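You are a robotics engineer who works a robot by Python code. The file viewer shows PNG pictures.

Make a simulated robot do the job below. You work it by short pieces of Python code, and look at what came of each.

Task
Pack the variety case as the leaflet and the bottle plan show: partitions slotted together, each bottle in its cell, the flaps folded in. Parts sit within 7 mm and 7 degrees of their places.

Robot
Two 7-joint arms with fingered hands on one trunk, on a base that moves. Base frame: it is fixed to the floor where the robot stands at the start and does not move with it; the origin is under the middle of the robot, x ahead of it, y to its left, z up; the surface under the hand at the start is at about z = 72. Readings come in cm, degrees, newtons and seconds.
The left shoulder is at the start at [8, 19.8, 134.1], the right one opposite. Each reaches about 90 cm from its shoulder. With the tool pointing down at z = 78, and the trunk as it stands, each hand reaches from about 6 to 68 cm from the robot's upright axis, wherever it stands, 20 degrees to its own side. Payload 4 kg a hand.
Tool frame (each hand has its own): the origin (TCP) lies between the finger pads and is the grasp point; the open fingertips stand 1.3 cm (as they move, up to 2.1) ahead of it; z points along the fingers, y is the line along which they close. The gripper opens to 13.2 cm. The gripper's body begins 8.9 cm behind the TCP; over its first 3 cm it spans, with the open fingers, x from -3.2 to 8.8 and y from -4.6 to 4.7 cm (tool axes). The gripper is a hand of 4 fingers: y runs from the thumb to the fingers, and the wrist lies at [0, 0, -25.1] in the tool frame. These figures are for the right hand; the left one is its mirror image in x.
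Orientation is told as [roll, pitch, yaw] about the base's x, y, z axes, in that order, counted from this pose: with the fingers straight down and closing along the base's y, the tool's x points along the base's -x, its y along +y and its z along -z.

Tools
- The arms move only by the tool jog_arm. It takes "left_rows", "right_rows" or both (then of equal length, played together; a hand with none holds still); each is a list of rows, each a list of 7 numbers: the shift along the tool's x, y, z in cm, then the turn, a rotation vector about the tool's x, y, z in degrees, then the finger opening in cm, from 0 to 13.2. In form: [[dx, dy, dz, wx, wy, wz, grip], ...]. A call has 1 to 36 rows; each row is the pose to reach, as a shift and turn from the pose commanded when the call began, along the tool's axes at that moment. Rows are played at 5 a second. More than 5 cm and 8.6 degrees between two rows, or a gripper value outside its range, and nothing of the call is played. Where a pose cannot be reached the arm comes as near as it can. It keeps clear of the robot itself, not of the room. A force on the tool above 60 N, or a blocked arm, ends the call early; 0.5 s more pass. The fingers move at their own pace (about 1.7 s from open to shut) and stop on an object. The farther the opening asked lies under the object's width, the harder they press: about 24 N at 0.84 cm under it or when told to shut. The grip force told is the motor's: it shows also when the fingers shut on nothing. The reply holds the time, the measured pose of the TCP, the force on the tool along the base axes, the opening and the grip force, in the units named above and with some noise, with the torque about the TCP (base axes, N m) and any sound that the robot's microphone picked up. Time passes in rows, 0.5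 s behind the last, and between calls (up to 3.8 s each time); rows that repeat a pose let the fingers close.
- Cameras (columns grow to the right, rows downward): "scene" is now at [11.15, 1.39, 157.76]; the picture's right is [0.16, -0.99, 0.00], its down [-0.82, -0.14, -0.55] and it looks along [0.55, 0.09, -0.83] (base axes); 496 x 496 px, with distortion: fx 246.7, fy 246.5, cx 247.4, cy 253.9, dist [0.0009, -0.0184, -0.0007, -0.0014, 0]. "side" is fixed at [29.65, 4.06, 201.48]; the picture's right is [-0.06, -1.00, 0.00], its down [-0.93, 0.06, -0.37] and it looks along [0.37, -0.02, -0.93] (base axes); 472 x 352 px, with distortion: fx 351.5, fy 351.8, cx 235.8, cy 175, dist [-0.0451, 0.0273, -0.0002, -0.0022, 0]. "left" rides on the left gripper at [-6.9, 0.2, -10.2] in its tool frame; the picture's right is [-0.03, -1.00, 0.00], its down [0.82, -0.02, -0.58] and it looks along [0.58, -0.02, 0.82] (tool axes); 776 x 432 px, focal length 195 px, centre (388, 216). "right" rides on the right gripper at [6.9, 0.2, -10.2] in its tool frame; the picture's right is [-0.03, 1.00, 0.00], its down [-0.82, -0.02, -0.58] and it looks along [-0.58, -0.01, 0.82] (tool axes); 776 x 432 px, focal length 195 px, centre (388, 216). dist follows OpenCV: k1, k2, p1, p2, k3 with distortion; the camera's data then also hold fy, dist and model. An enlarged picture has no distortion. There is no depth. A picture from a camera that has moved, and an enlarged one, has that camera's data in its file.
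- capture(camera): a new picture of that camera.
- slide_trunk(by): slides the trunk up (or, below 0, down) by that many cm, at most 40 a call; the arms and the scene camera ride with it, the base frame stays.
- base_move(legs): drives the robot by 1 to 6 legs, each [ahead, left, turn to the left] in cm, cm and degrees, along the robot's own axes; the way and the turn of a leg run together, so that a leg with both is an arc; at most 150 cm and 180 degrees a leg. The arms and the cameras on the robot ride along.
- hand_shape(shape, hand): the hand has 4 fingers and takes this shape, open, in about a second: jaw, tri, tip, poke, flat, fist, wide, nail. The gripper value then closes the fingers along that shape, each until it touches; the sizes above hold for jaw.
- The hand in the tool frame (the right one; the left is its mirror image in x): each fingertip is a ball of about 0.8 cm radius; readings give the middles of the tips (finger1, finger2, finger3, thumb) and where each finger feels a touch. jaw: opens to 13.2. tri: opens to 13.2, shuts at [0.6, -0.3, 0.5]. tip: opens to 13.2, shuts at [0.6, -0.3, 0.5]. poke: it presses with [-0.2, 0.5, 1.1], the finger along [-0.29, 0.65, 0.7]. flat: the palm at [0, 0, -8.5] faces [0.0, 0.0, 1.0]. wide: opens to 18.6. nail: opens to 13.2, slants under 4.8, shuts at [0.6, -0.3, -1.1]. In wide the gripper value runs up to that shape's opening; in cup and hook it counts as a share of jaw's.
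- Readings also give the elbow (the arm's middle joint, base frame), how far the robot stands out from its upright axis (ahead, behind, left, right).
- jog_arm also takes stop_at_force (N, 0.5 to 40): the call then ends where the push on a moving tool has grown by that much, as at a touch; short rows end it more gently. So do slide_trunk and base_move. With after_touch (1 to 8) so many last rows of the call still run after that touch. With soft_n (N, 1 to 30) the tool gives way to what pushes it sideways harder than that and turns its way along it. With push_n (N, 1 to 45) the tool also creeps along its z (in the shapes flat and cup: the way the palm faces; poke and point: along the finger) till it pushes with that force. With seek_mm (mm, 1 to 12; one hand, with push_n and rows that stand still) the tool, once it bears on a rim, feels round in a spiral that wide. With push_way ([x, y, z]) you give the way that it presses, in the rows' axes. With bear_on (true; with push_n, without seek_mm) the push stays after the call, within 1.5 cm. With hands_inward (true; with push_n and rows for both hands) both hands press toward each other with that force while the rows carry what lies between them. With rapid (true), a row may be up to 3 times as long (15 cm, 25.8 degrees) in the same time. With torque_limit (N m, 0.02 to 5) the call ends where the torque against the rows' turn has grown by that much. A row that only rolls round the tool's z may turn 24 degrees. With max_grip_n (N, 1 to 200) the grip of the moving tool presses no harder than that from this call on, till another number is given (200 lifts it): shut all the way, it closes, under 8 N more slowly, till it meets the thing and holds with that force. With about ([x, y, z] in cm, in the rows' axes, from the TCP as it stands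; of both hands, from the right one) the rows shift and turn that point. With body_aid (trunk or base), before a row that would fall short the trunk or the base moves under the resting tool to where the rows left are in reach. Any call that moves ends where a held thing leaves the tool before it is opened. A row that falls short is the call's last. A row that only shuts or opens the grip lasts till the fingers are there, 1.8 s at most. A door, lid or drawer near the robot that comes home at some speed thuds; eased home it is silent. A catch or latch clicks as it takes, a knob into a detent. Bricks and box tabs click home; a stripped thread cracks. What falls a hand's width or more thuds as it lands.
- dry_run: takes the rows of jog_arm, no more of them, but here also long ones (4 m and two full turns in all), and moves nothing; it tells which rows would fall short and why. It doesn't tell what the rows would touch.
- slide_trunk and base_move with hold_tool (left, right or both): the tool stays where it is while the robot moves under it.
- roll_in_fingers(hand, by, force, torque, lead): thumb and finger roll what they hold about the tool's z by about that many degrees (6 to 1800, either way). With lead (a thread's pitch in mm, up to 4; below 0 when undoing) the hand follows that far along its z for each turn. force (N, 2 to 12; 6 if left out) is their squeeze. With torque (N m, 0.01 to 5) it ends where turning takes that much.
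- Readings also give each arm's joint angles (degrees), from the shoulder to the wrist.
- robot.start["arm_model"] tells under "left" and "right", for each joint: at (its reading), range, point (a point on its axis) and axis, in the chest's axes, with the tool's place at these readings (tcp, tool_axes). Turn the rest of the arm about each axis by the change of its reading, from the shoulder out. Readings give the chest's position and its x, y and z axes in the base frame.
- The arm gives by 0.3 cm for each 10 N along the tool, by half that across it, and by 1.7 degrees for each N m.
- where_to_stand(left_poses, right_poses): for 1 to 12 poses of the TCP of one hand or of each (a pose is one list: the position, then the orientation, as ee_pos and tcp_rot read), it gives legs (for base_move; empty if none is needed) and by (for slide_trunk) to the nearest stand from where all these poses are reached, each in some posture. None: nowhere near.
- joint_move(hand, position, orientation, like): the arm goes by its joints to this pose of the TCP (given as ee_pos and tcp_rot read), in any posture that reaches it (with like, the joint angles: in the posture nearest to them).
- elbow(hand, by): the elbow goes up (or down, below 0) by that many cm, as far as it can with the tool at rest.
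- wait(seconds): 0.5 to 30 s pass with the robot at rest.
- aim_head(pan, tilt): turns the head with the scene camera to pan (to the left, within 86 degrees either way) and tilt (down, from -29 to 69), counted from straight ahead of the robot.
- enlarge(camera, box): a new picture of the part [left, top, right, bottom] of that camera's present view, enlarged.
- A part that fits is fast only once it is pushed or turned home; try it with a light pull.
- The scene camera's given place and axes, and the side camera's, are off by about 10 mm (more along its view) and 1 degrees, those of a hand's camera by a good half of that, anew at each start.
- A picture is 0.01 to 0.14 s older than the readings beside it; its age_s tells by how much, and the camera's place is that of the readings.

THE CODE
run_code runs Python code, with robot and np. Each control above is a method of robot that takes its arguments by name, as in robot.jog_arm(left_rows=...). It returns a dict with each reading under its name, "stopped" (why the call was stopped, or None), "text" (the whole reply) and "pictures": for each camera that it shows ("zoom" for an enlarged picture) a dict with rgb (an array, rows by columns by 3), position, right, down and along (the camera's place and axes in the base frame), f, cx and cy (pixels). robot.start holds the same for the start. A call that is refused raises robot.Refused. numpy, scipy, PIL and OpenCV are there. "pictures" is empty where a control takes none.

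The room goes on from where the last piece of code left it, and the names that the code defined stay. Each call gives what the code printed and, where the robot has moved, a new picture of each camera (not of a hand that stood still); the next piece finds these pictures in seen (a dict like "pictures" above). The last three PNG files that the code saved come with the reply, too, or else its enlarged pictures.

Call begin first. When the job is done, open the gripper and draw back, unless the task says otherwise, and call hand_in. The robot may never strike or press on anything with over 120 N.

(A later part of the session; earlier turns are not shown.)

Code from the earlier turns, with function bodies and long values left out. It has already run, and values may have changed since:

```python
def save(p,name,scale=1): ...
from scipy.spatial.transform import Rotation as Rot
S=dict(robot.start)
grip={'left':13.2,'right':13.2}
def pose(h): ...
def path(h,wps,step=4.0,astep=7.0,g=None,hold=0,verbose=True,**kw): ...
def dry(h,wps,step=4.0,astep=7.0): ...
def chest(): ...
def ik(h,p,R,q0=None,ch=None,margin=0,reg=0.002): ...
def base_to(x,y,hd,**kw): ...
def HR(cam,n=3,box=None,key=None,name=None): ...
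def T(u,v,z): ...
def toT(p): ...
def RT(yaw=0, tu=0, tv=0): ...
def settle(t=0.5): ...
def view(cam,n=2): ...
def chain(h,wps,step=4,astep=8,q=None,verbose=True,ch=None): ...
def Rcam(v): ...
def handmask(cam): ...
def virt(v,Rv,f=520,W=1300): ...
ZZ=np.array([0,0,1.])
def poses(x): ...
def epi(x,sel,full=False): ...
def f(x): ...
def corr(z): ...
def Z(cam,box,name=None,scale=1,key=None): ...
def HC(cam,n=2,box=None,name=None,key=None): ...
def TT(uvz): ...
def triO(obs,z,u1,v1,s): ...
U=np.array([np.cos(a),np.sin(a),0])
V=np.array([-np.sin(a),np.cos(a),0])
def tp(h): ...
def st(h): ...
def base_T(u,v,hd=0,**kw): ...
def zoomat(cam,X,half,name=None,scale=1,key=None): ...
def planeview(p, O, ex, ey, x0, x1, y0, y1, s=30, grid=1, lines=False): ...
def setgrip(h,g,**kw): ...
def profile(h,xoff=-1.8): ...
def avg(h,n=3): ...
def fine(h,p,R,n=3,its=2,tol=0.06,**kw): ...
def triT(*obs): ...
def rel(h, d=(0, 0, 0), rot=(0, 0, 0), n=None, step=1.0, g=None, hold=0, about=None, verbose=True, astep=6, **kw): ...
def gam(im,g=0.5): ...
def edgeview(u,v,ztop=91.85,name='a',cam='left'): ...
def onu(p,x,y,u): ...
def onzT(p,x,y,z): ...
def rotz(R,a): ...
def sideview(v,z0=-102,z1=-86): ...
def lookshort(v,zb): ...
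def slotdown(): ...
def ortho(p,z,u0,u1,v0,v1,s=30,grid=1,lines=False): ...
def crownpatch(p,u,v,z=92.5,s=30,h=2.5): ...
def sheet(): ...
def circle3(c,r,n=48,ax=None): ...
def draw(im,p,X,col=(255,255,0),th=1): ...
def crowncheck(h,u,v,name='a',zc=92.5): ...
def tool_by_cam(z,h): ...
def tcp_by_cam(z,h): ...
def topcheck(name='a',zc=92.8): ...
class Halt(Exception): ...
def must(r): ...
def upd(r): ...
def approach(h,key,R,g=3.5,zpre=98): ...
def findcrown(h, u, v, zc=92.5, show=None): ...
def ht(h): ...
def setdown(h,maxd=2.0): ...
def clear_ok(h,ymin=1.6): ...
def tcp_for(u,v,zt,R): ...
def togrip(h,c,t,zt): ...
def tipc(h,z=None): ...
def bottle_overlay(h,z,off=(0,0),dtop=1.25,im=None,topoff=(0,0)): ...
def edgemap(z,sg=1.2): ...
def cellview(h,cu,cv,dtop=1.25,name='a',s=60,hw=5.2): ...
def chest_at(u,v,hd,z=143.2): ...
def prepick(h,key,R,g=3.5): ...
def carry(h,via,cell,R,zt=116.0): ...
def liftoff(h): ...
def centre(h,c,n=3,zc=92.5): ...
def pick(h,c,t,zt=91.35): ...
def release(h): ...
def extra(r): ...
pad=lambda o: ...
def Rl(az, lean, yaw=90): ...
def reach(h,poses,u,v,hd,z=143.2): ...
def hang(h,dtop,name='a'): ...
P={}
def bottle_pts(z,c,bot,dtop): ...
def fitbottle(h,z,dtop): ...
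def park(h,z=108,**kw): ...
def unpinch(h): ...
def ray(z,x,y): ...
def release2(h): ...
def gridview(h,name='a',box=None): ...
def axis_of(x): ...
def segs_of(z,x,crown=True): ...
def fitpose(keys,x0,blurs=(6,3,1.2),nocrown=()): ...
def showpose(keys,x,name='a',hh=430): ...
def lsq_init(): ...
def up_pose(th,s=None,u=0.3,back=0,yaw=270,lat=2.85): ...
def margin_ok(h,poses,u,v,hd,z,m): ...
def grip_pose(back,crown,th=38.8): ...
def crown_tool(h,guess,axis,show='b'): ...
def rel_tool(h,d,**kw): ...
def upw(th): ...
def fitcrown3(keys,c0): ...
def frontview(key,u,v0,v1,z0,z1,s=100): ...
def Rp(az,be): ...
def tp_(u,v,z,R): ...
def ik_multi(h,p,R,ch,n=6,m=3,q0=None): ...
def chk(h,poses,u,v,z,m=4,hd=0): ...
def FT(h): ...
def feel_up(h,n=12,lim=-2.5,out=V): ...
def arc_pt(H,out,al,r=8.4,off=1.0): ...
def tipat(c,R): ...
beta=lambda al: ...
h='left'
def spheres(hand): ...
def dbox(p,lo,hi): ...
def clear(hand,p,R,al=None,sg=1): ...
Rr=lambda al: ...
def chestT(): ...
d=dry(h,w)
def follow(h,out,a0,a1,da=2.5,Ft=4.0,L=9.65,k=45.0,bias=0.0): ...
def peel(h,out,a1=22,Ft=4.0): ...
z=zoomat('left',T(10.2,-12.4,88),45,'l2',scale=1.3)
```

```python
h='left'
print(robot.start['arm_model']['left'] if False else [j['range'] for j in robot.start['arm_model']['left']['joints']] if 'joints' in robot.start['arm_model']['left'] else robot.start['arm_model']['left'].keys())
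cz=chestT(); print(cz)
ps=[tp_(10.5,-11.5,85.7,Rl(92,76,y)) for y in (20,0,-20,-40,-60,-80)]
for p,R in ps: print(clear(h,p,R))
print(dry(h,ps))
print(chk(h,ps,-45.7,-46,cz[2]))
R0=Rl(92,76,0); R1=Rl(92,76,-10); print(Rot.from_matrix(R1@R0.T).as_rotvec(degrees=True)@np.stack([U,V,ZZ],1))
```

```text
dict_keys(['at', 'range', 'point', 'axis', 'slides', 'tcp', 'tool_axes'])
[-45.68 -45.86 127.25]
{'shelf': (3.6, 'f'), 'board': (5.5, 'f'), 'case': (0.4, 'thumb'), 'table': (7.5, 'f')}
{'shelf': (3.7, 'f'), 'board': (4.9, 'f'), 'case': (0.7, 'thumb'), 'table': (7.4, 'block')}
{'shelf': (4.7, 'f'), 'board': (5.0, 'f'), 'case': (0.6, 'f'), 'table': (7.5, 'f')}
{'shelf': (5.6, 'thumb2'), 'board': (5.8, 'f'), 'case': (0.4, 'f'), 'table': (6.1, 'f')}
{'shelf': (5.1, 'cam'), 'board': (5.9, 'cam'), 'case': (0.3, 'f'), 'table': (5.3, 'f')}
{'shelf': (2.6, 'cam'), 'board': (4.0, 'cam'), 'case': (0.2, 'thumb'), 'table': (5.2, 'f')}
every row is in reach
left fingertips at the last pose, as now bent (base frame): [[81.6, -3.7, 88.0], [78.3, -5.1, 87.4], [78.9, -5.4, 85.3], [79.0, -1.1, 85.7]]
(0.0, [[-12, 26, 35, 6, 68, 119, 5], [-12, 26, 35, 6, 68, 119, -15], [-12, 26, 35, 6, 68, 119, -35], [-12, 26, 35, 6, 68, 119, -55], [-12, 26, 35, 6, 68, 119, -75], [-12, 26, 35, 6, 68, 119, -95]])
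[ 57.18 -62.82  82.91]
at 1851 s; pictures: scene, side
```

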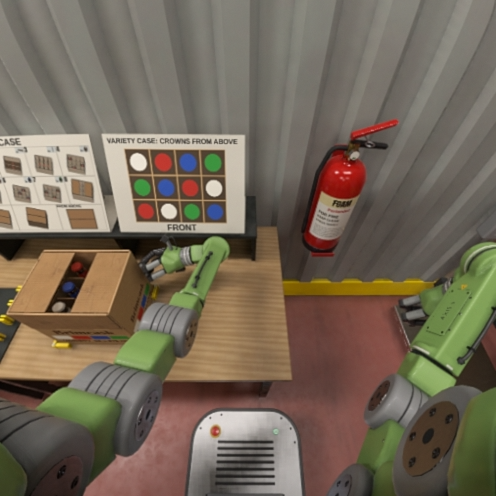

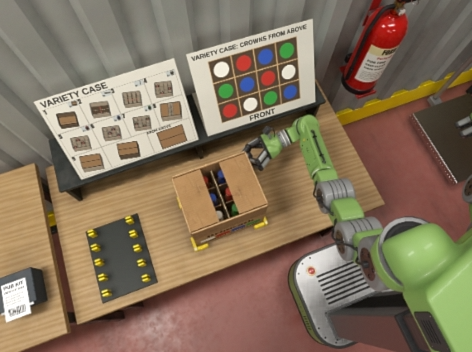

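```python
R0=np.diag([-1.,1.,-1.])
st(h); print(np.degrees(Rot.from_matrix(pose(h)[1].T@Rr(0)).magnitude()))
Ra=Rl(92,76,0); Rb=Rl(92,76,-10); print(Rot.from_matrix(Rb@Ra.T).as_rotvec(degrees=True)@np.stack([U,V,ZZ],1))
```

```text
left uvz [ 11.51 -12.23  86.4 ] yaw 35.2 tu -1.7 tv 75.9 F [-0.61  0.72 -0.9 ] M [ 0.02 -0.01 -0.04] w 0.0 gf 0.1 q [-11, 26, 20, 30, 64, 124, -46] 
0.3142510670232422
[-0.34  9.7  -2.42]
at 1851 s; pictures: none, as the robot has not moved
```

```python
Ra=Rl(92,76,10)
must(path(h,[tp_(11.5,-11.7,85.2,Ra)],step=1.0,astep=6))
must(path(h,[tp_(10.9,-11.6,85.2,Ra)],step=0.5,hold=3))
f0=FT(h); print('free',f0)
for i in range(12):
    rel(h,(-0.07,0,0),hold=3,verbose=False); f=FT(h); print(i,toT(tipc(h)),f,S.get('left_touch'))
    if f[0]-f0[0]>1.2: break
ok=feel_up(h,lim=-2.8,out=U); print(ok); st(h); ht(h)
```

```text
left uvz [ 11.33 -12.2   85.05] yaw 128.2 tu -2.3 tv 75.7 F [ 0.67 -0.21 -0.6 ] M [ 0.02 -0.04 -0.02] w 0.0 gf 0.1 q [-11, 30, 12, 33, 65, 124, -15] 
left uvz [ 11.03 -11.99  85.53] yaw 127.4 tu -1.7 tv 75.7 F [0.05 0.82 0.2 ] M [0.01 0.02 0.01] w 0.0 gf 0.1 q [-11, 27, 14, 36, 64, 124, -17] 
free [-0.4  0.2 -0. ]
0 [ 10.99 -11.51  85.41] [-0.1  0.2  0.2] None
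1 [ 10.9  -11.53  85.52] [ 0.2  0.1 -0.2] None
2 [ 10.81 -11.54  85.33] [-0.1  0.4  0. ] None
3 [ 10.72 -11.49  85.47] [0.1 0.3 0.1] None
4 [ 10.57 -11.62  85.39] [ 0.3  0.  -0.3] [None, None, None, [-0.13, 0.7, 0.44]]
5 [ 10.56 -11.62  85.4 ] [-0.  0.  0.] [None, None, None, [-0.23, 0.75, 0.56]]
6 [ 10.41 -11.48  85.45] [ 0.3  0.1 -0. ] [None, None, None, [-0.12, 0.68, 0.59]]
7 [ 10.52 -11.64  85.61] [ 1.5  0.2 -0.5] [None, None, None, [-0.07, 0.58, 0.53]]
0 [ 10.4  -11.63  85.57] [ 2.6  0.  -1.6] [None, None, None, [-0.11, 0.46, 0.68]]
1 [ 10.57 -11.56  85.73] [ 2.7  0.4 -1.5] [None, None, None, [-0.08, 0.61, 0.48]]
2 [ 10.56 -11.55  85.85] [ 2.4 -0.5 -1.7] [None, None, None, [-0.27, 0.6, 0.52]]
3 [ 10.65 -11.56  85.92] [ 1.8 -0.3 -3.9] [None, None, None, [-0.48, 0.32, 0.48]]
True
left uvz [ 10.66 -12.04  86.04] yaw 127.2 tu -1.7 tv 75.7 F [ 1.55  0.25 -3.8 ] M [-0.04  0.02 -0.01] w 0.0 gf 0.0 q [-11, 24, 16, 38, 63, 125, -20] 
   tips [[-1.72, 1.12, -3.28], [1.79, 1.16, -3.28], [1.85, -1.08, -3.26], [0.01, -0.06, 0.48]] touch [None, None, None, [-0.48, 0.32, 0.48]] F [1.79, 0.29, -3.9] w 0.0 gf 0.0
at 1865 s; pictures: scene, left, side
```

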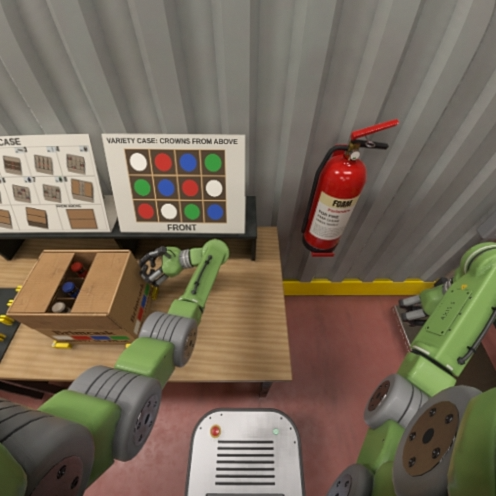

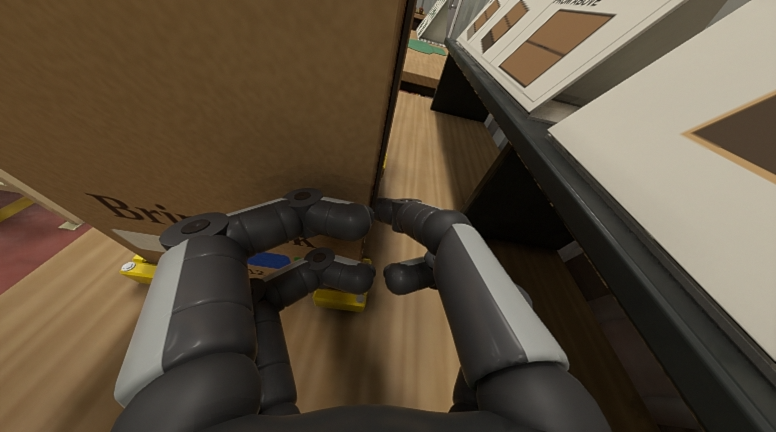

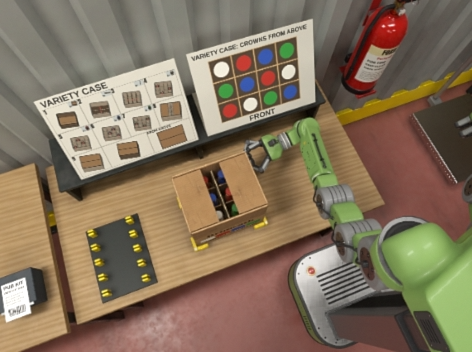

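```python
def rollstep(h,deg,d=(0,0,0)):
    p,R=pose(h); Rt=np.stack([U,V,ZZ],1); dd=R.T@Rt@np.array(d,float)
    row=[*map(float,dd),0.,0.,float(deg),float(grip[h])]
    r=upd(robot.jog_arm(**{h+'_rows':[row]*4})); extra(r); return r
def cdir(h):
    t=S.get(h+'_touch')
    if not t or t[3] is None: return None
    d=pose(h)[1]@(np.array(t[3])-np.array(S[h+'_fingertips'][3])); return np.array([d@U,d@V,d[2]]).round(2)
for i in range(6):
    f=FT(h); dz=float(np.clip((4.0+f[2])/45*0.7,-0.06,0.06))
    rollstep(h,5,(0,0,dz)); print(i,toT(tipc(h)),FT(h),cdir(h))
z=zoomat('left',T(10.2,-12.4,88),60,'l2',scale=1.3); save(gam(P['l2']['rgb'],0.6),'l2.png')
```

```text
0 [ 10.5  -11.53  85.87] [ 1.4 -0.  -3.4] [-0.37  0.06  0.51]
1 [ 10.48 -11.54  85.92] [ 1.4 -0.4 -4.5] [-0.41  0.09  0.38]
2 [ 10.44 -11.57  85.88] [ 2.  -0.4 -3.2] [-0.36 -0.01  0.52]
3 [ 10.56 -11.54  85.78] [ 1.7 -0.6 -3.8] [-0.31  0.05  0.52]
4 [ 10.52 -11.7   85.9 ] [ 1.3 -0.1 -4.7] [-0.25  0.07  0.39]
5 [ 10.55 -11.7   85.88] [ 0.9  0.1 -3.5] [-0.34  0.11  0.41]
at 1871 s; pictures: scene, left, side, l2.png
```

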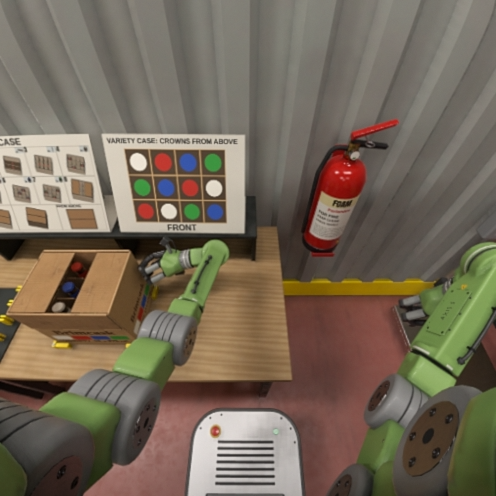

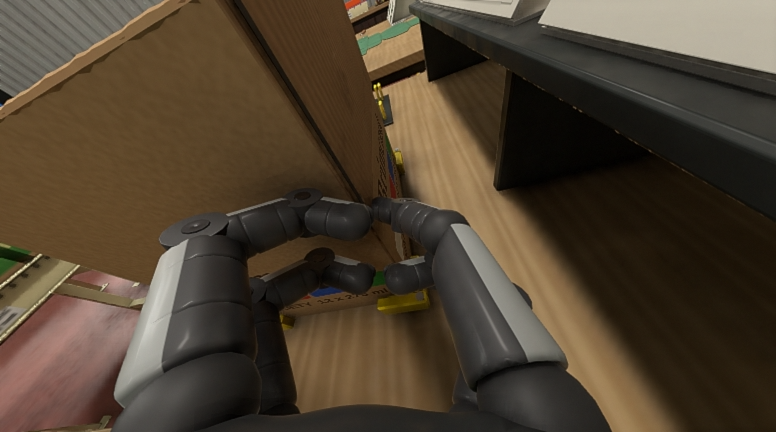

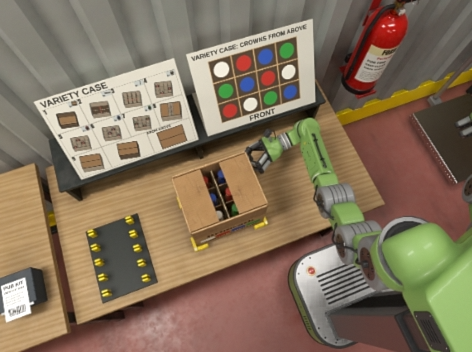

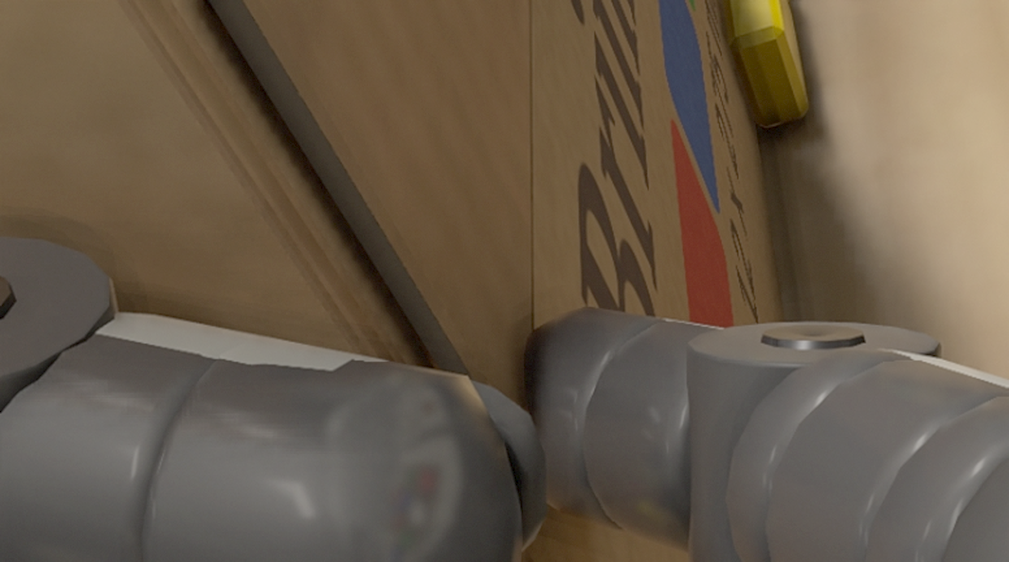

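```python
for i in range(7):
    f=FT(h); dz=float(np.clip((4.0+f[2])/45*0.7,-0.06,0.06))
    rollstep(h,5,(0,0,dz)); print(i,toT(tipc(h)),FT(h),cdir(h),np.round(S['left_fingertips'][3],2))
z=zoomat('left',T(10.2,-12.4,88),60,'l2',scale=1.3); save(gam(P['l2']['rgb'],0.6),'l2.png'); st(h)
```

```text
0 [ 10.55 -11.7   85.92] [ 0.8  0.3 -3.6] [-0.31 -0.06  0.35] [0.   0.05 0.51]
1 [ 10.57 -11.7   85.94] [ 1.2 -0.3 -3.2] [-0.38  0.04  0.49] [ 0.   -0.05  0.58]
2 [ 10.53 -11.49  85.84] [ 2.1 -0.2 -2.3] [-0.43 -0.07  0.58] [ 0.   -0.05  0.51]
3 [ 10.55 -11.66  85.93] [ 1.8  0.2 -2.8] [-0.51 -0.05  0.44] [0.05 0.02 0.59]
4 [ 10.57 -11.63  85.91] [ 1.6  0.2 -3. ] [-0.38  0.04  0.58] [ 0.11 -0.05  0.54]
5 [ 10.52 -11.65  85.91] [ 1.7 -0.6 -3.8] [-0.4  -0.09  0.48] [0.01 0.   0.65]
6 [ 10.57 -11.65  85.96] [ 2.3 -0.5 -3.7] [-0.41  0.1   0.35] [0.01 0.01 0.45]
left uvz [ 10.58 -12.13  86.08] yaw 11.3 tu -1.7 tv 76.1 F [ 2.25 -0.18 -3.7 ] M [0.02 0.04 0.  ] w 0.0 gf 0.0 q [-11, 22, 27, 27, 64, 123, -80]
at 1878 s; pictures: scene, left, side, l2.png
```

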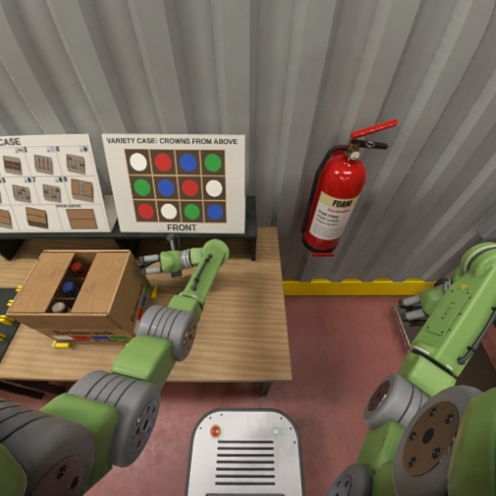

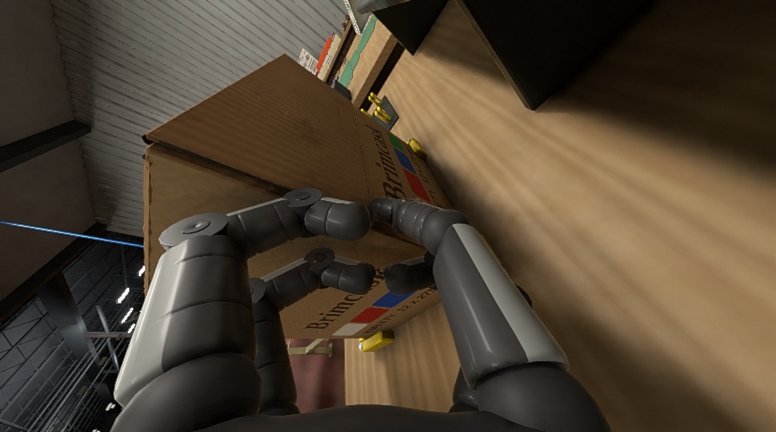

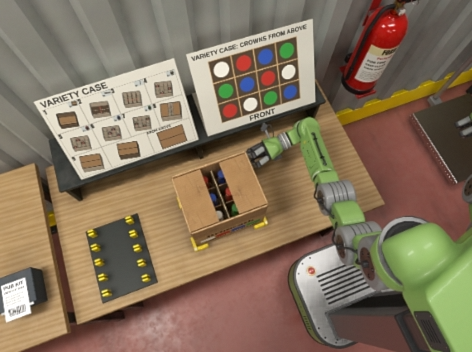

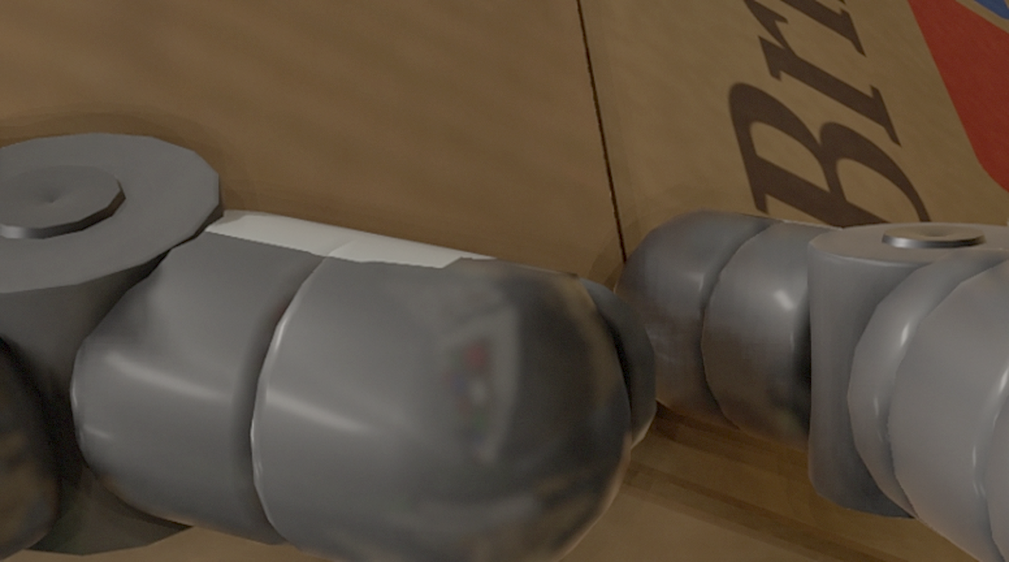

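```python
rel(h,(0.5,0,-0.4),step=0.35,verbose=False)
rel(h,(0.5,-2.8,0),step=1.0)
for az in (92,98,103,108):
  for be in (76,70):
    Ra=Rl(az,be,0); ps=[tp_(10.2,-14.3,87.4,Ra),tp_(10.3,-13.4,87.4,Ra),tp_(13.0,-13.4,87.9,Ra)]
    print(az,be,clear(h,*ps[-1]),chk(h,ps,-45.7,-45.9,chestT()[2]),dry(h,ps)[:60])
```

```text
left uvz [ 11.55 -14.96  85.85] yaw 11.2 tu -1.7 tv 76.2 F [ 0.07 -0.44 -0.1 ] M [ 0.   -0.03 -0.01] w 0.0 gf 0.0 q [-14, 30, 20, 22, 64, 126, -77] 
92 76 {'shelf': (1.5, 'f'), 'board': (3.5, 'f'), 'case': (2.8, 'f'), 'table': (9.6, 'block')} (0.0, [[-15, 24, 40, 6, 66, 125, -19], [-14, 23, 40, 6, 66, 123, -19], [-13, 35, 26, 7, 67, 122, -17]]) every row is in reach
left fingertips at the last pose, as n
92 70 {'shelf': (1.9, 'f'), 'board': (3.7, 'f'), 'case': (2.5, 'f'), 'table': (10.8, 'block')} (0.0, [[-14, 19, 49, 6, 72, 122, -21], [-13, 18, 49, 6, 72, 121, -21], [-12, 29, 37, 6, 73, 119, -19]]) every row is in reach
left fingertips at the last pose, as n
98 76 {'shelf': (1.0, 'f'), 'board': (2.9, 'f'), 'case': (3.1, 'f'), 'table': (9.6, 'block')} (0.28, [[-14, 37, 24, 6, 65, 130, -19], [-13, 36, 25, 6, 65, 129, -19], [-12, 59, -11, 18, 66, 127, -16]]) every row is in reach
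left fingertips at the last pose, as n
98 70 {'shelf': (1.5, 'f'), 'board': (3.2, 'f'), 'case': (2.8, 'f'), 'table': (10.8, 'block')} (0.0, [[-13, 29, 36, 6, 70, 128, -21], [-12, 29, 37, 6, 71, 127, -21], [-11, 43, 19, 8, 72, 125, -18]]) every row is in reach
left fingertips at the last pose, as n
103 76 {'shelf': (0.7, 'f'), 'board': (2.5, 'f'), 'case': (3.4, 'f'), 'table': (9.6, 'block')} (2.99, [[-13, 55, -6, 17, 63, 136, -20], [-12, 53, -4, 17, 63, 135, -20], [-12, 60, -12, 19, 66, 131, -18]]) left hand would fall short: row 3 (row 3: the arm is stretch
103 70 {'shelf': (1.2, 'f'), 'board': (2.8, 'f'), 'case': (3.1, 'f'), 'table': (10.8, 'block')} (0.61, [[-12, 40, 23, 6, 70, 132, -20], [-11, 40, 24, 6, 70, 131, -20], [-11, 62, -12, 19, 72, 129, -17]]) every row is in reach
left fingertips at the last pose, as n
108 76 {'shelf': (0.5, 'f'), 'board': (0.7, 'body'), 'case': (3.6, 'f'), 'table': (9.6, 'block')} (5.66, [[-12, 59, -12, 19, 63, 140, -21], [-11, 59, -12, 19, 63, 138, -21], [-11, 61, -12, 19, 65, 135, -20]]) left hand would fall short: row 2, 3, 4 (row 2: the arm is s
108 70 {'shelf': (1.1, 'f'), 'board': (2.0, 'body'), 'case': (3.3, 'f'), 'table': (10.8, 'block')} (3.23, [[-11, 59, -8, 17, 69, 137, -20], [-10, 57, -6, 18, 69, 136, -20], [-10, 63, -12, 19, 71, 133, -19]]) left hand would fall short: row 4 (row 4: the arm is stretch
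at 1880 s; pictures: scene, left, side
```

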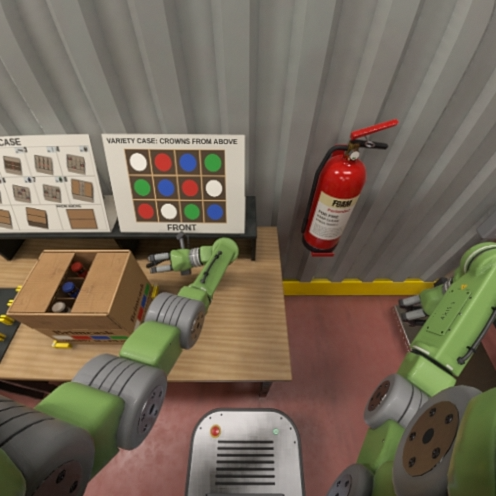

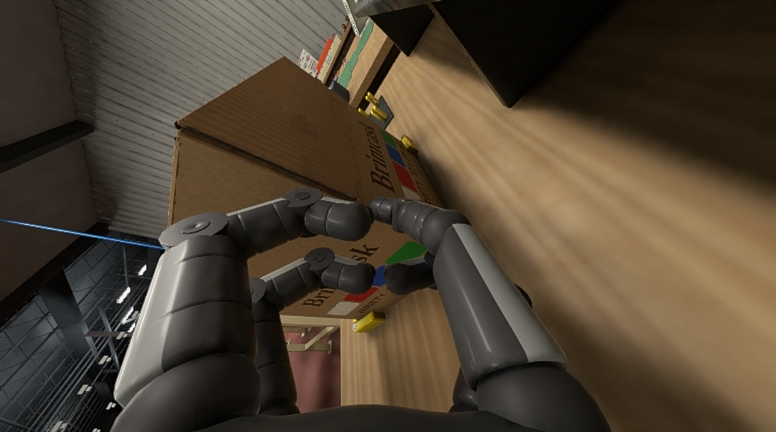

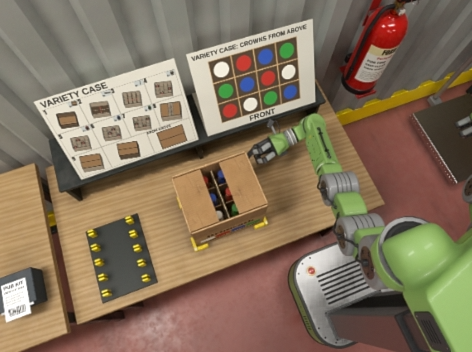

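```python
Ra=Rl(99,76,0)
must(path(h,[tp_(10.5,-15.2,87.5,Ra)],step=1.0,astep=6))
must(path(h,[tp_(9.6,-14.5,87.5,Ra)],step=0.5,hold=4))
def avgtip(h,n=3):
    a=[]
    for i in range(n): settle(0.5); a.append(toT(tipc(h)))
    return np.mean(a,0).round(2)
print('free',FT(h),avgtip(h))
for i in range(14):
    rel(h,(0,0.08,0),hold=3,verbose=False); f=FT(h); print(i,toT(tipc(h)),f,cdir(h))
    if f[1]<-1.2: break
print(avgtip(h))
z=zoomat('left',T(10.0,-12.6,87.5),45,'l2',scale=1.3); save(gam(P['l2']['rgb'],0.6),'l2.png'); st(h)
```

```text
left uvz [ 10.64 -15.53  87.58] yaw 98.3 tu -8.9 tv 73.2 F [0.05 0.82 0.9 ] M [0. 0. 0.] w 0.0 gf 0.1 q [-14, 39, 8, 28, 58, 138, -31] 
left uvz [  9.62 -15.07  87.7 ] yaw 98.0 tu -8.8 tv 73.2 F [ 0.41 -0.02  0.  ] M [0.01 0.01 0.01] w 0.0 gf 0.0 q [-14, 33, 13, 31, 56, 140, -35] 
free [-0. -0. -0.] [  9.55 -14.59  87.58]
0 [  9.54 -14.45  87.58] [ 0.1 -0.2 -0.1] None
1 [  9.62 -14.45  87.57] [ 0.3 -0.3 -0.2] None
2 [  9.54 -14.27  87.4 ] [ 0.1  0.3 -0.2] None
3 [  9.54 -14.27  87.4 ] [ 0.1 -0.2  0.1] None
4 [  9.5  -14.15  87.4 ] [-0.1  0.4 -0. ] None
5 [  9.53 -14.12  87.43] [-0.3 -0.2  0.3] None
6 [  9.53 -13.92  87.49] [-0.2  0.  -0. ] None
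7 [  9.53 -13.93  87.49] [0.2 0.1 0.3] None
8 [  9.49 -13.83  87.42] [ 0.  -0.2 -0.2] None
9 [  9.5  -13.83  87.42] [ 0.1 -0.2  0.2] None
10 [  9.54 -13.75  87.51] [ 0.2 -1.7 -0.4] [-0.21  0.96 -0.17]
[  9.53 -13.77  87.49]
left uvz [  9.6  -14.32  87.59] yaw 97.9 tu -8.9 tv 73.2 F [-0.54 -3.08  0.  ] M [-0.01 -0.02  0.01] w 0.0 gf 0.0 q [-13, 32, 14, 33, 57, 138, -35]
at 1897 s; pictures: scene, left, side, l2.png
```

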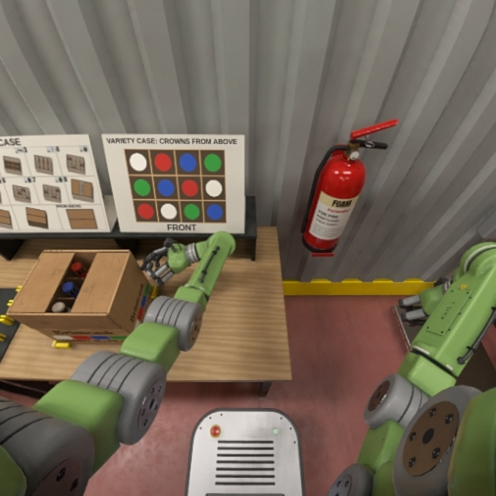

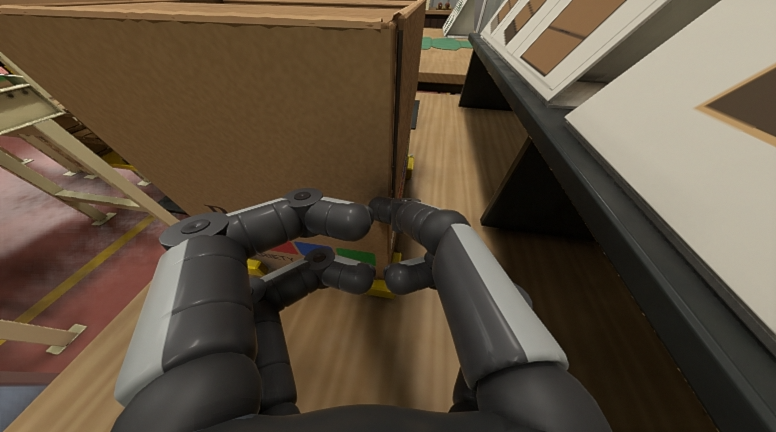

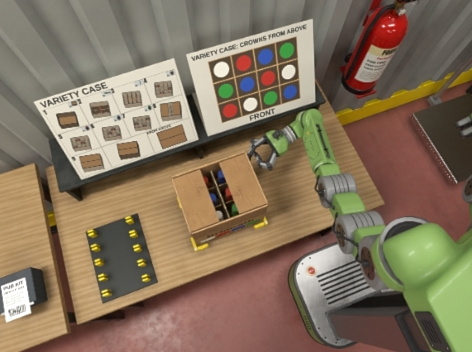

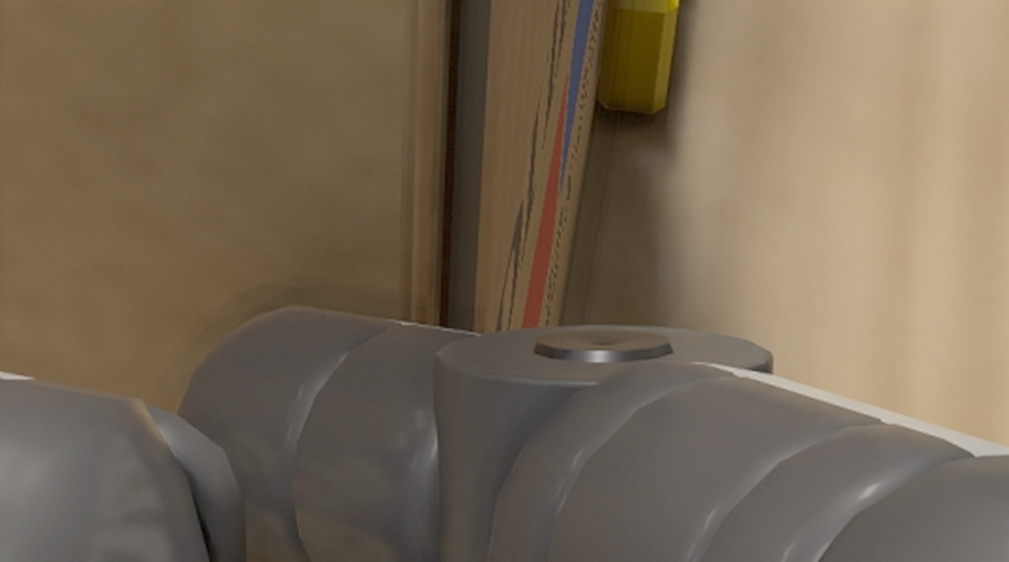

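```python
rel(h,(0.25,-0.02,0),hold=3,verbose=False); print(toT(tipc(h)),FT(h),cdir(h))
adv=0
for i in range(22):
    f=FT(h)
    if f[1]>-0.7: d=(0,0.07,0); adv+=0.07
    elif adv>0.25: break
    else: d=(0.06,-0.02 if f[1]<-2.5 else 0,0)
    rel(h,d,hold=3,verbose=False); print(i,d,toT(tipc(h)),FT(h),cdir(h))
    if adv>0.9: break
z=zoomat('left',T(10.0,-12.6,87.5),45,'l2',scale=1.3); save(gam(P['l2']['rgb'],0.6),'l2.png'); st(h)
```

```text
[  9.65 -13.88  87.69] [-1.2 -2.3 -0.3] [-0.07  0.92 -0.02]
0 (0.06, 0, 0) [  9.69 -13.87  87.67] [-0.1 -2.2  0.9] [-0.23  0.96 -0.15]
1 (0.06, 0, 0) [  9.83 -13.79  87.41] [-0.3 -2.9  1.2] [-0.13  1.05 -0.21]
2 (0.06, -0.02, 0) [  9.97 -13.74  87.51] [-0.6 -1.   0. ] [-0.07  0.96 -0.15]
3 (0.06, 0, 0) [  9.98 -13.79  87.49] [ 0.3 -1.8 -0.2] [-0.08  0.93 -0.16]
4 (0.06, 0, 0) [  9.99 -13.76  87.52] [-0.2 -3.  -0.4] [-0.18  1.1  -0.2 ]
5 (0.06, -0.02, 0) [ 10.05 -13.86  87.61] [-1.1 -2.7 -0.4] [-0.27  1.   -0.25]
6 (0.06, -0.02, 0) [ 10.16 -13.7   87.59] [-0.2  0.2 -0. ] None
7 (0, 0.07, 0) [ 10.24 -13.78  87.48] [-0.3  0.5  0.1] None
8 (0, 0.07, 0) [ 10.2  -13.73  87.44] [-0.   0.  -0.2] None
9 (0, 0.07, 0) [ 10.13 -13.57  87.57] [ 0.  -0.2 -0.1] None
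10 (0, 0.07, 0) [ 10.12 -13.57  87.57] [ 0.1 -0.1  0.1] None
11 (0, 0.07, 0) [ 10.27 -13.42  87.52] [ 0.3 -1.  -0.1] [-0.15  0.5   0.02]
left uvz [ 10.35 -13.9   87.64] yaw 98.0 tu -8.9 tv 73.2 F [ 0.42 -2.02 -0.5 ] M [-0.02  0.01 -0.04] w 0.0 gf 0.0 q [-12, 35, 11, 31, 58, 137, -33]
at 1909 s; pictures: scene, left, side, l2.png
```

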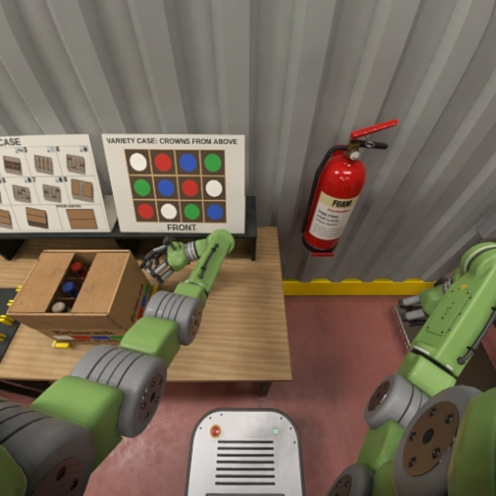

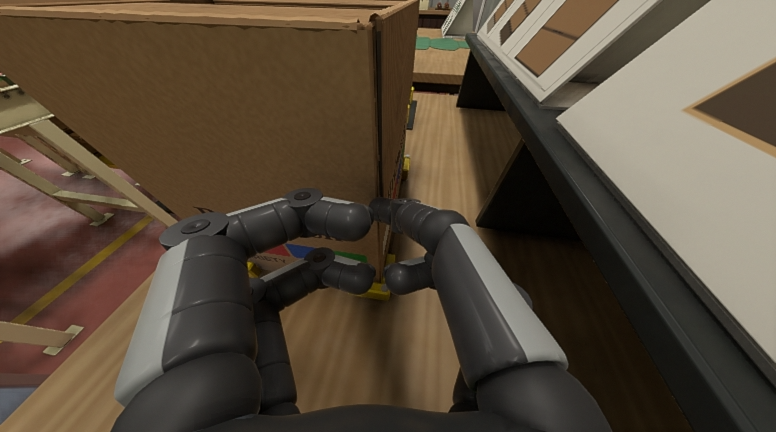

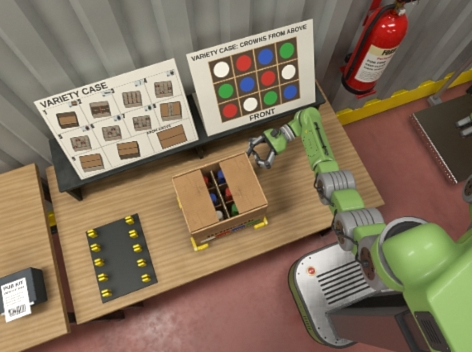

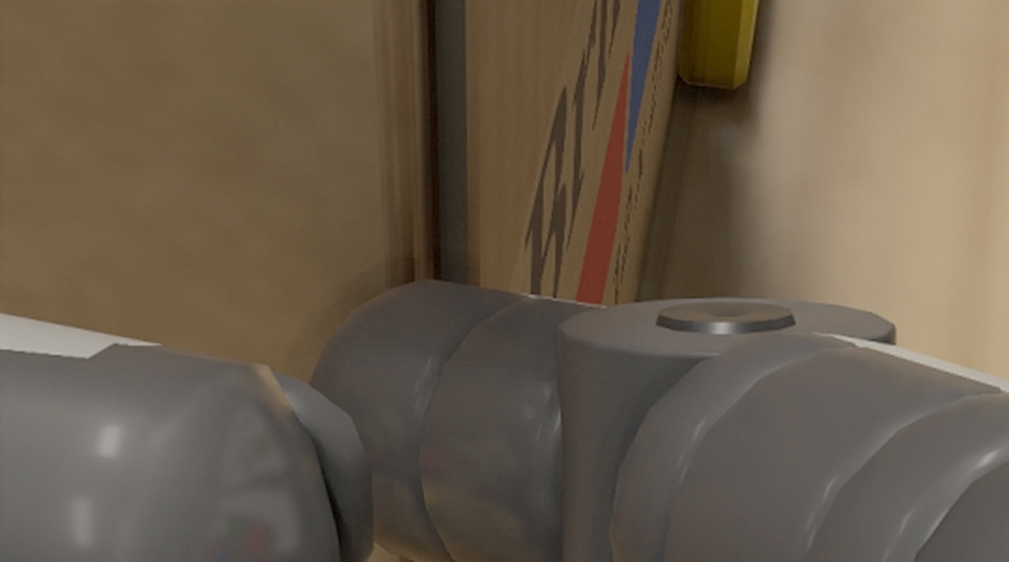

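```python
cum=np.zeros(3)
for i in range(10):
    f=FT(h)
    d=(0,0.05,0) if f[1]>-1.5 else (0.05,0,0)
    cum+=d
    rel(h,d,hold=3,verbose=False); c=cdir(h); print(i,cum.round(2),toT(tipc(h)),FT(h),c)
    if c is not None and c[1]>0.8: break
    if cum[0]>0.3: break
z=zoomat('left',T(10.0,-12.6,87.5),45,'l2',scale=1.3); save(gam(P['l2']['rgb'],0.6),'l2.png'); st(h)
```

```text
0 [0.   0.05 0.  ] [ 10.26 -13.42  87.51] [ 0.3 -1.2 -0.3] [-0.19  0.57  0.05]
1 [0.  0.1 0. ] [ 10.27 -13.39  87.52] [ 0.3 -2.4  0.1] [-0.38  0.85 -0.14]
left uvz [ 10.35 -13.87  87.64] yaw 97.9 tu -8.9 tv 73.2 F [ 0.71 -2.74 -0.9 ] M [-0.   -0.01 -0.01] w 0.0 gf 0.0 q [-12, 35, 11, 31, 58, 137, -33]
at 1911 s; pictures: scene, side, l2.png
```

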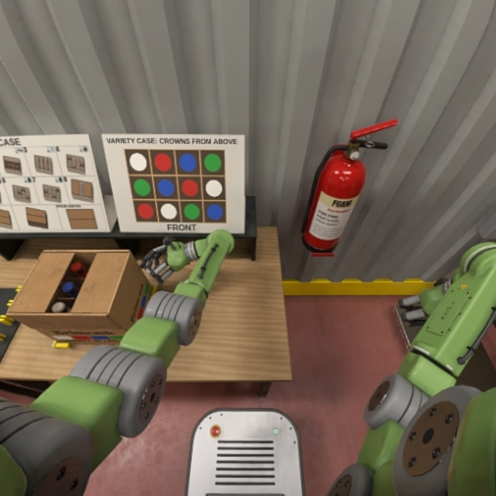

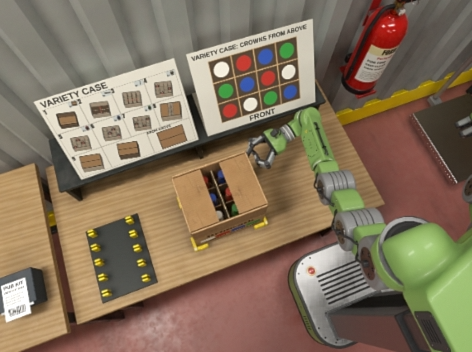

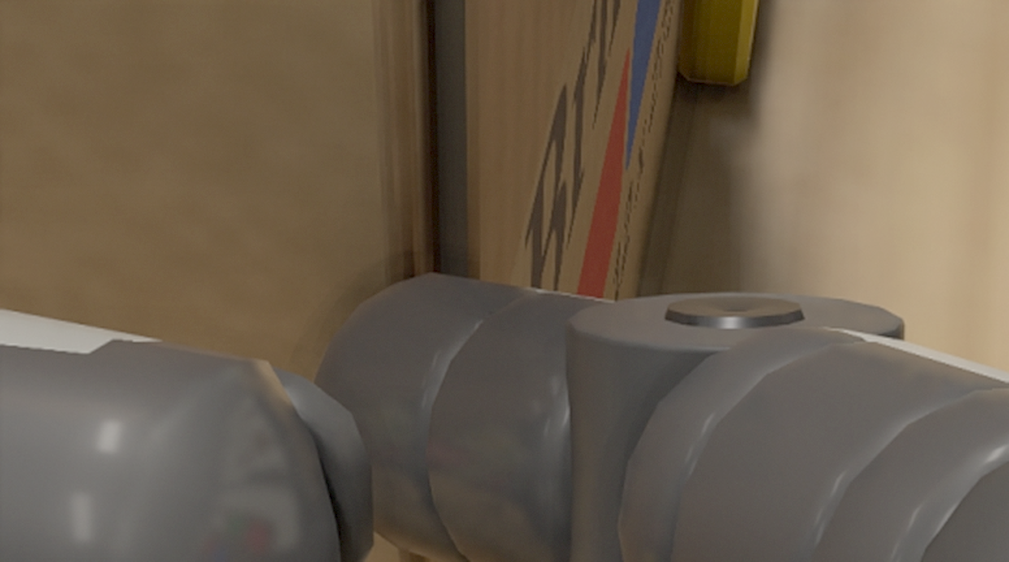

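```python
rel(h,(0.0,0.05,0),hold=3,verbose=False); print(toT(tipc(h)),FT(h),cdir(h))
cum=np.zeros(3)
for i in range(8):
    f=FT(h); dv=float(np.clip((4.0+f[1])/35*0.7,-0.05,0.06))
    d=np.array((0.08,dv,0)); cum+=d
    rel(h,d,hold=3,verbose=False); c=cdir(h); print(i,cum.round(2),toT(tipc(h)),FT(h),c)
    if FT(h)[1]>-0.6: break
z=zoomat('left',T(10.0,-12.6,87.5),45,'l2',scale=1.3); save(gam(P['l2']['rgb'],0.6),'l2.png'); st(h)
```

```text
[ 10.24 -13.43  87.56] [ 1.  -3.9  0.4] [-0.21  0.94 -0.12]
0 [0.08 0.   0.  ] [ 10.2  -13.4   87.55] [-0.1 -4.  -0.1] [-0.2   0.8  -0.04]
1 [0.16 0.   0.  ] [ 10.37 -13.35  87.53] [ 0.3 -4.8 -0.7] [-0.13  0.94 -0.08]
2 [ 0.24 -0.01  0.  ] [ 10.61 -13.47  87.53] [-0.4 -3.8  0.2] [-0.25  1.04 -0.17]
3 [ 0.32 -0.01  0.  ] [ 10.49 -13.34  87.59] [ 0.3 -5.   0.6] [-0.2   0.98 -0.06]
4 [ 0.4  -0.03  0.  ] [ 10.49 -13.3   87.61] [-0.2 -4.1  0.3] [-0.19  0.98 -0.17]
5 [ 0.48 -0.03  0.  ] [ 10.66 -13.3   87.47] [-0.  -4.2 -1. ] [-0.18  0.92 -0.1 ]
6 [ 0.56 -0.04  0.  ] [ 10.82 -13.27  87.63] [ 0.3 -3.3 -0.3] [-0.24  1.03 -0.19]
7 [ 0.64 -0.02  0.  ] [ 10.87 -13.26  87.63] [-0.4 -2.8  0.8] [-0.22  1.   -0.13]
left uvz [ 10.95 -13.74  87.75] yaw 98.3 tu -8.8 tv 73.3 F [-0.61 -2.95  1.7 ] M [-0.02 -0.    0.01] w 0.0 gf 0.1 q [-12, 38, 8, 28, 59, 135, -30]
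at 1920 s; pictures: scene, left, side, l2.png
```

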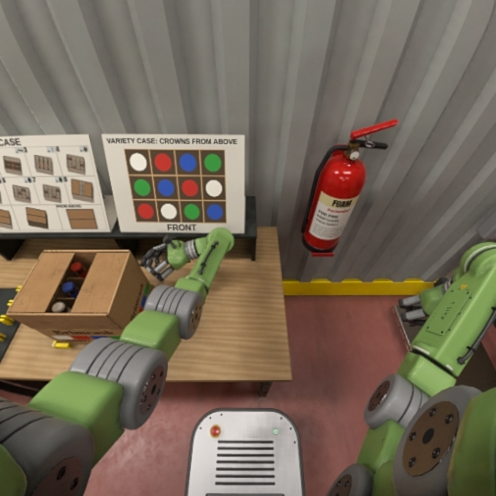

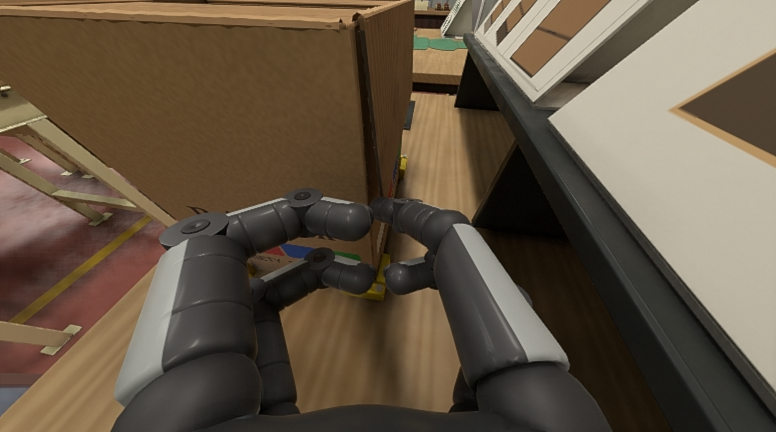

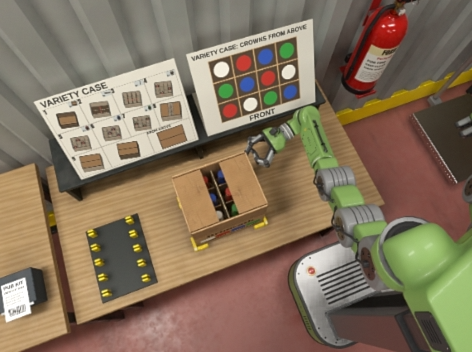

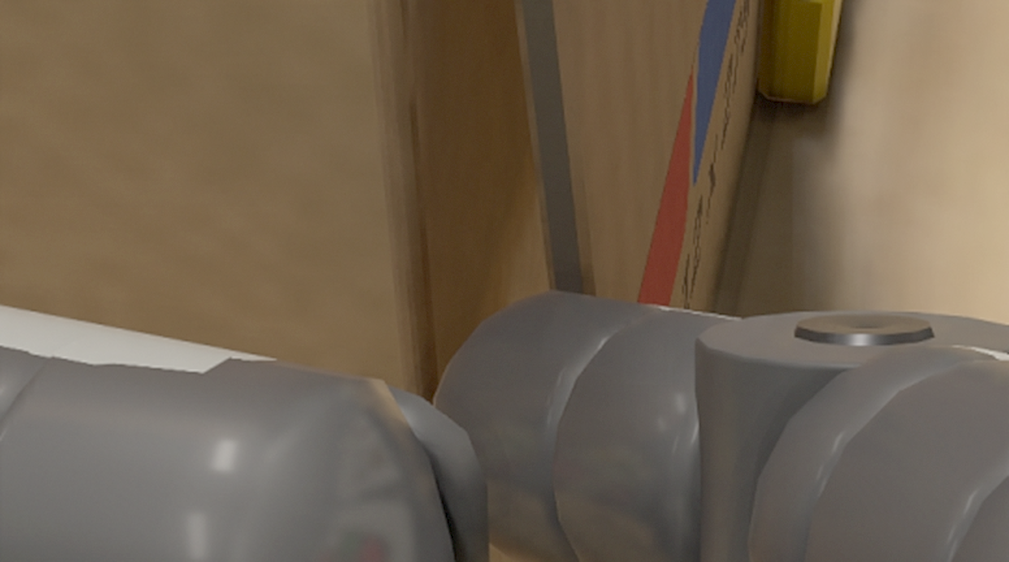

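```python
x=0.64
for i in range(11):
    f=FT(h); dv=float(np.clip((4.0+f[1])/35*0.7,-0.05,0.06))
    dx=0.2; dz=np.sqrt(8.6**2-x*x)-np.sqrt(8.6**2-(x+dx)**2)+float(np.clip(f[2]/45*0.5,-0.03,0.03)); x+=dx
    rel(h,(dx,dv,dz),hold=3,verbose=False); c=cdir(h); print(i,round(x,2),toT(tipc(h)),FT(h),c)
    if FT(h)[1]>-0.6: break
rel(h,(0,-1.0,0),step=0.5,hold=2)
z=zoomat('left',T(11.5,-12.4,89),90,'l2',scale=1.3); save(gam(P['l2']['rgb'],0.6),'l2.png'); st(h)
```

```text
0 0.84 [ 11.05 -13.4   87.44] [-0.3 -2.5  0.9] [-0.27  1.03 -0.13]
1 1.04 [ 11.16 -13.4   87.49] [-0.4 -3.6  0.3] [-0.21  1.07 -0.2 ]
2 1.24 [ 11.42 -13.37  87.47] [-0.4 -4.4  0.9] [-0.27  1.02 -0.19]
3 1.44 [ 11.86 -13.34  87.69] [-0.2 -4.5  0.2] [-0.16  1.15 -0.21]
4 1.64 [ 11.83 -13.25  87.71] [ 0.4 -4.8 -0.5] [-0.27  1.05 -0.25]
5 1.84 [ 12.05 -13.44  87.72] [ 0.  -4.1 -0.6] [-0.18  1.01 -0.14]
6 2.04 [ 12.35 -13.47  87.78] [-0.2 -3.2  0.2] [-0.3   0.93 -0.08]
7 2.24 [ 12.53 -13.38  87.8 ] [-0.2 -1.9  0.1] [-0.16  1.11 -0.12]
8 2.44 [ 12.62 -13.36  87.77] [-0.1 -2.4 -0.4] [-0.15  0.86 -0.17]
9 2.64 [ 12.84 -13.39  87.9 ] [ 0.1 -2.5 -0. ] [-0.22  0.94 -0.14]
10 2.84 [ 13.05 -13.26  87.96] [-0.1 -4.  -0.9] [-0.26  1.08 -0.15]
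left uvz [ 13.16 -14.55  88.13] yaw 99.1 tu -8.4 tv 73.5 F [-0.75 -0.71  1.  ] M [ 0.03  0.01 -0.01] w 0.0 gf 0.1 q [-12, 54, -5, 19, 64, 131, -20] 
left uvz [ 13.16 -14.55  88.13] yaw 99.1 tu -8.4 tv 73.5 F [-0.75 -0.71  1.  ] M [ 0.03  0.01 -0.01] w 0.0 gf 0.1 q [-12, 54, -5, 19, 64, 131, -20]
at 1932 s; pictures: scene, left, side, l2.png
```

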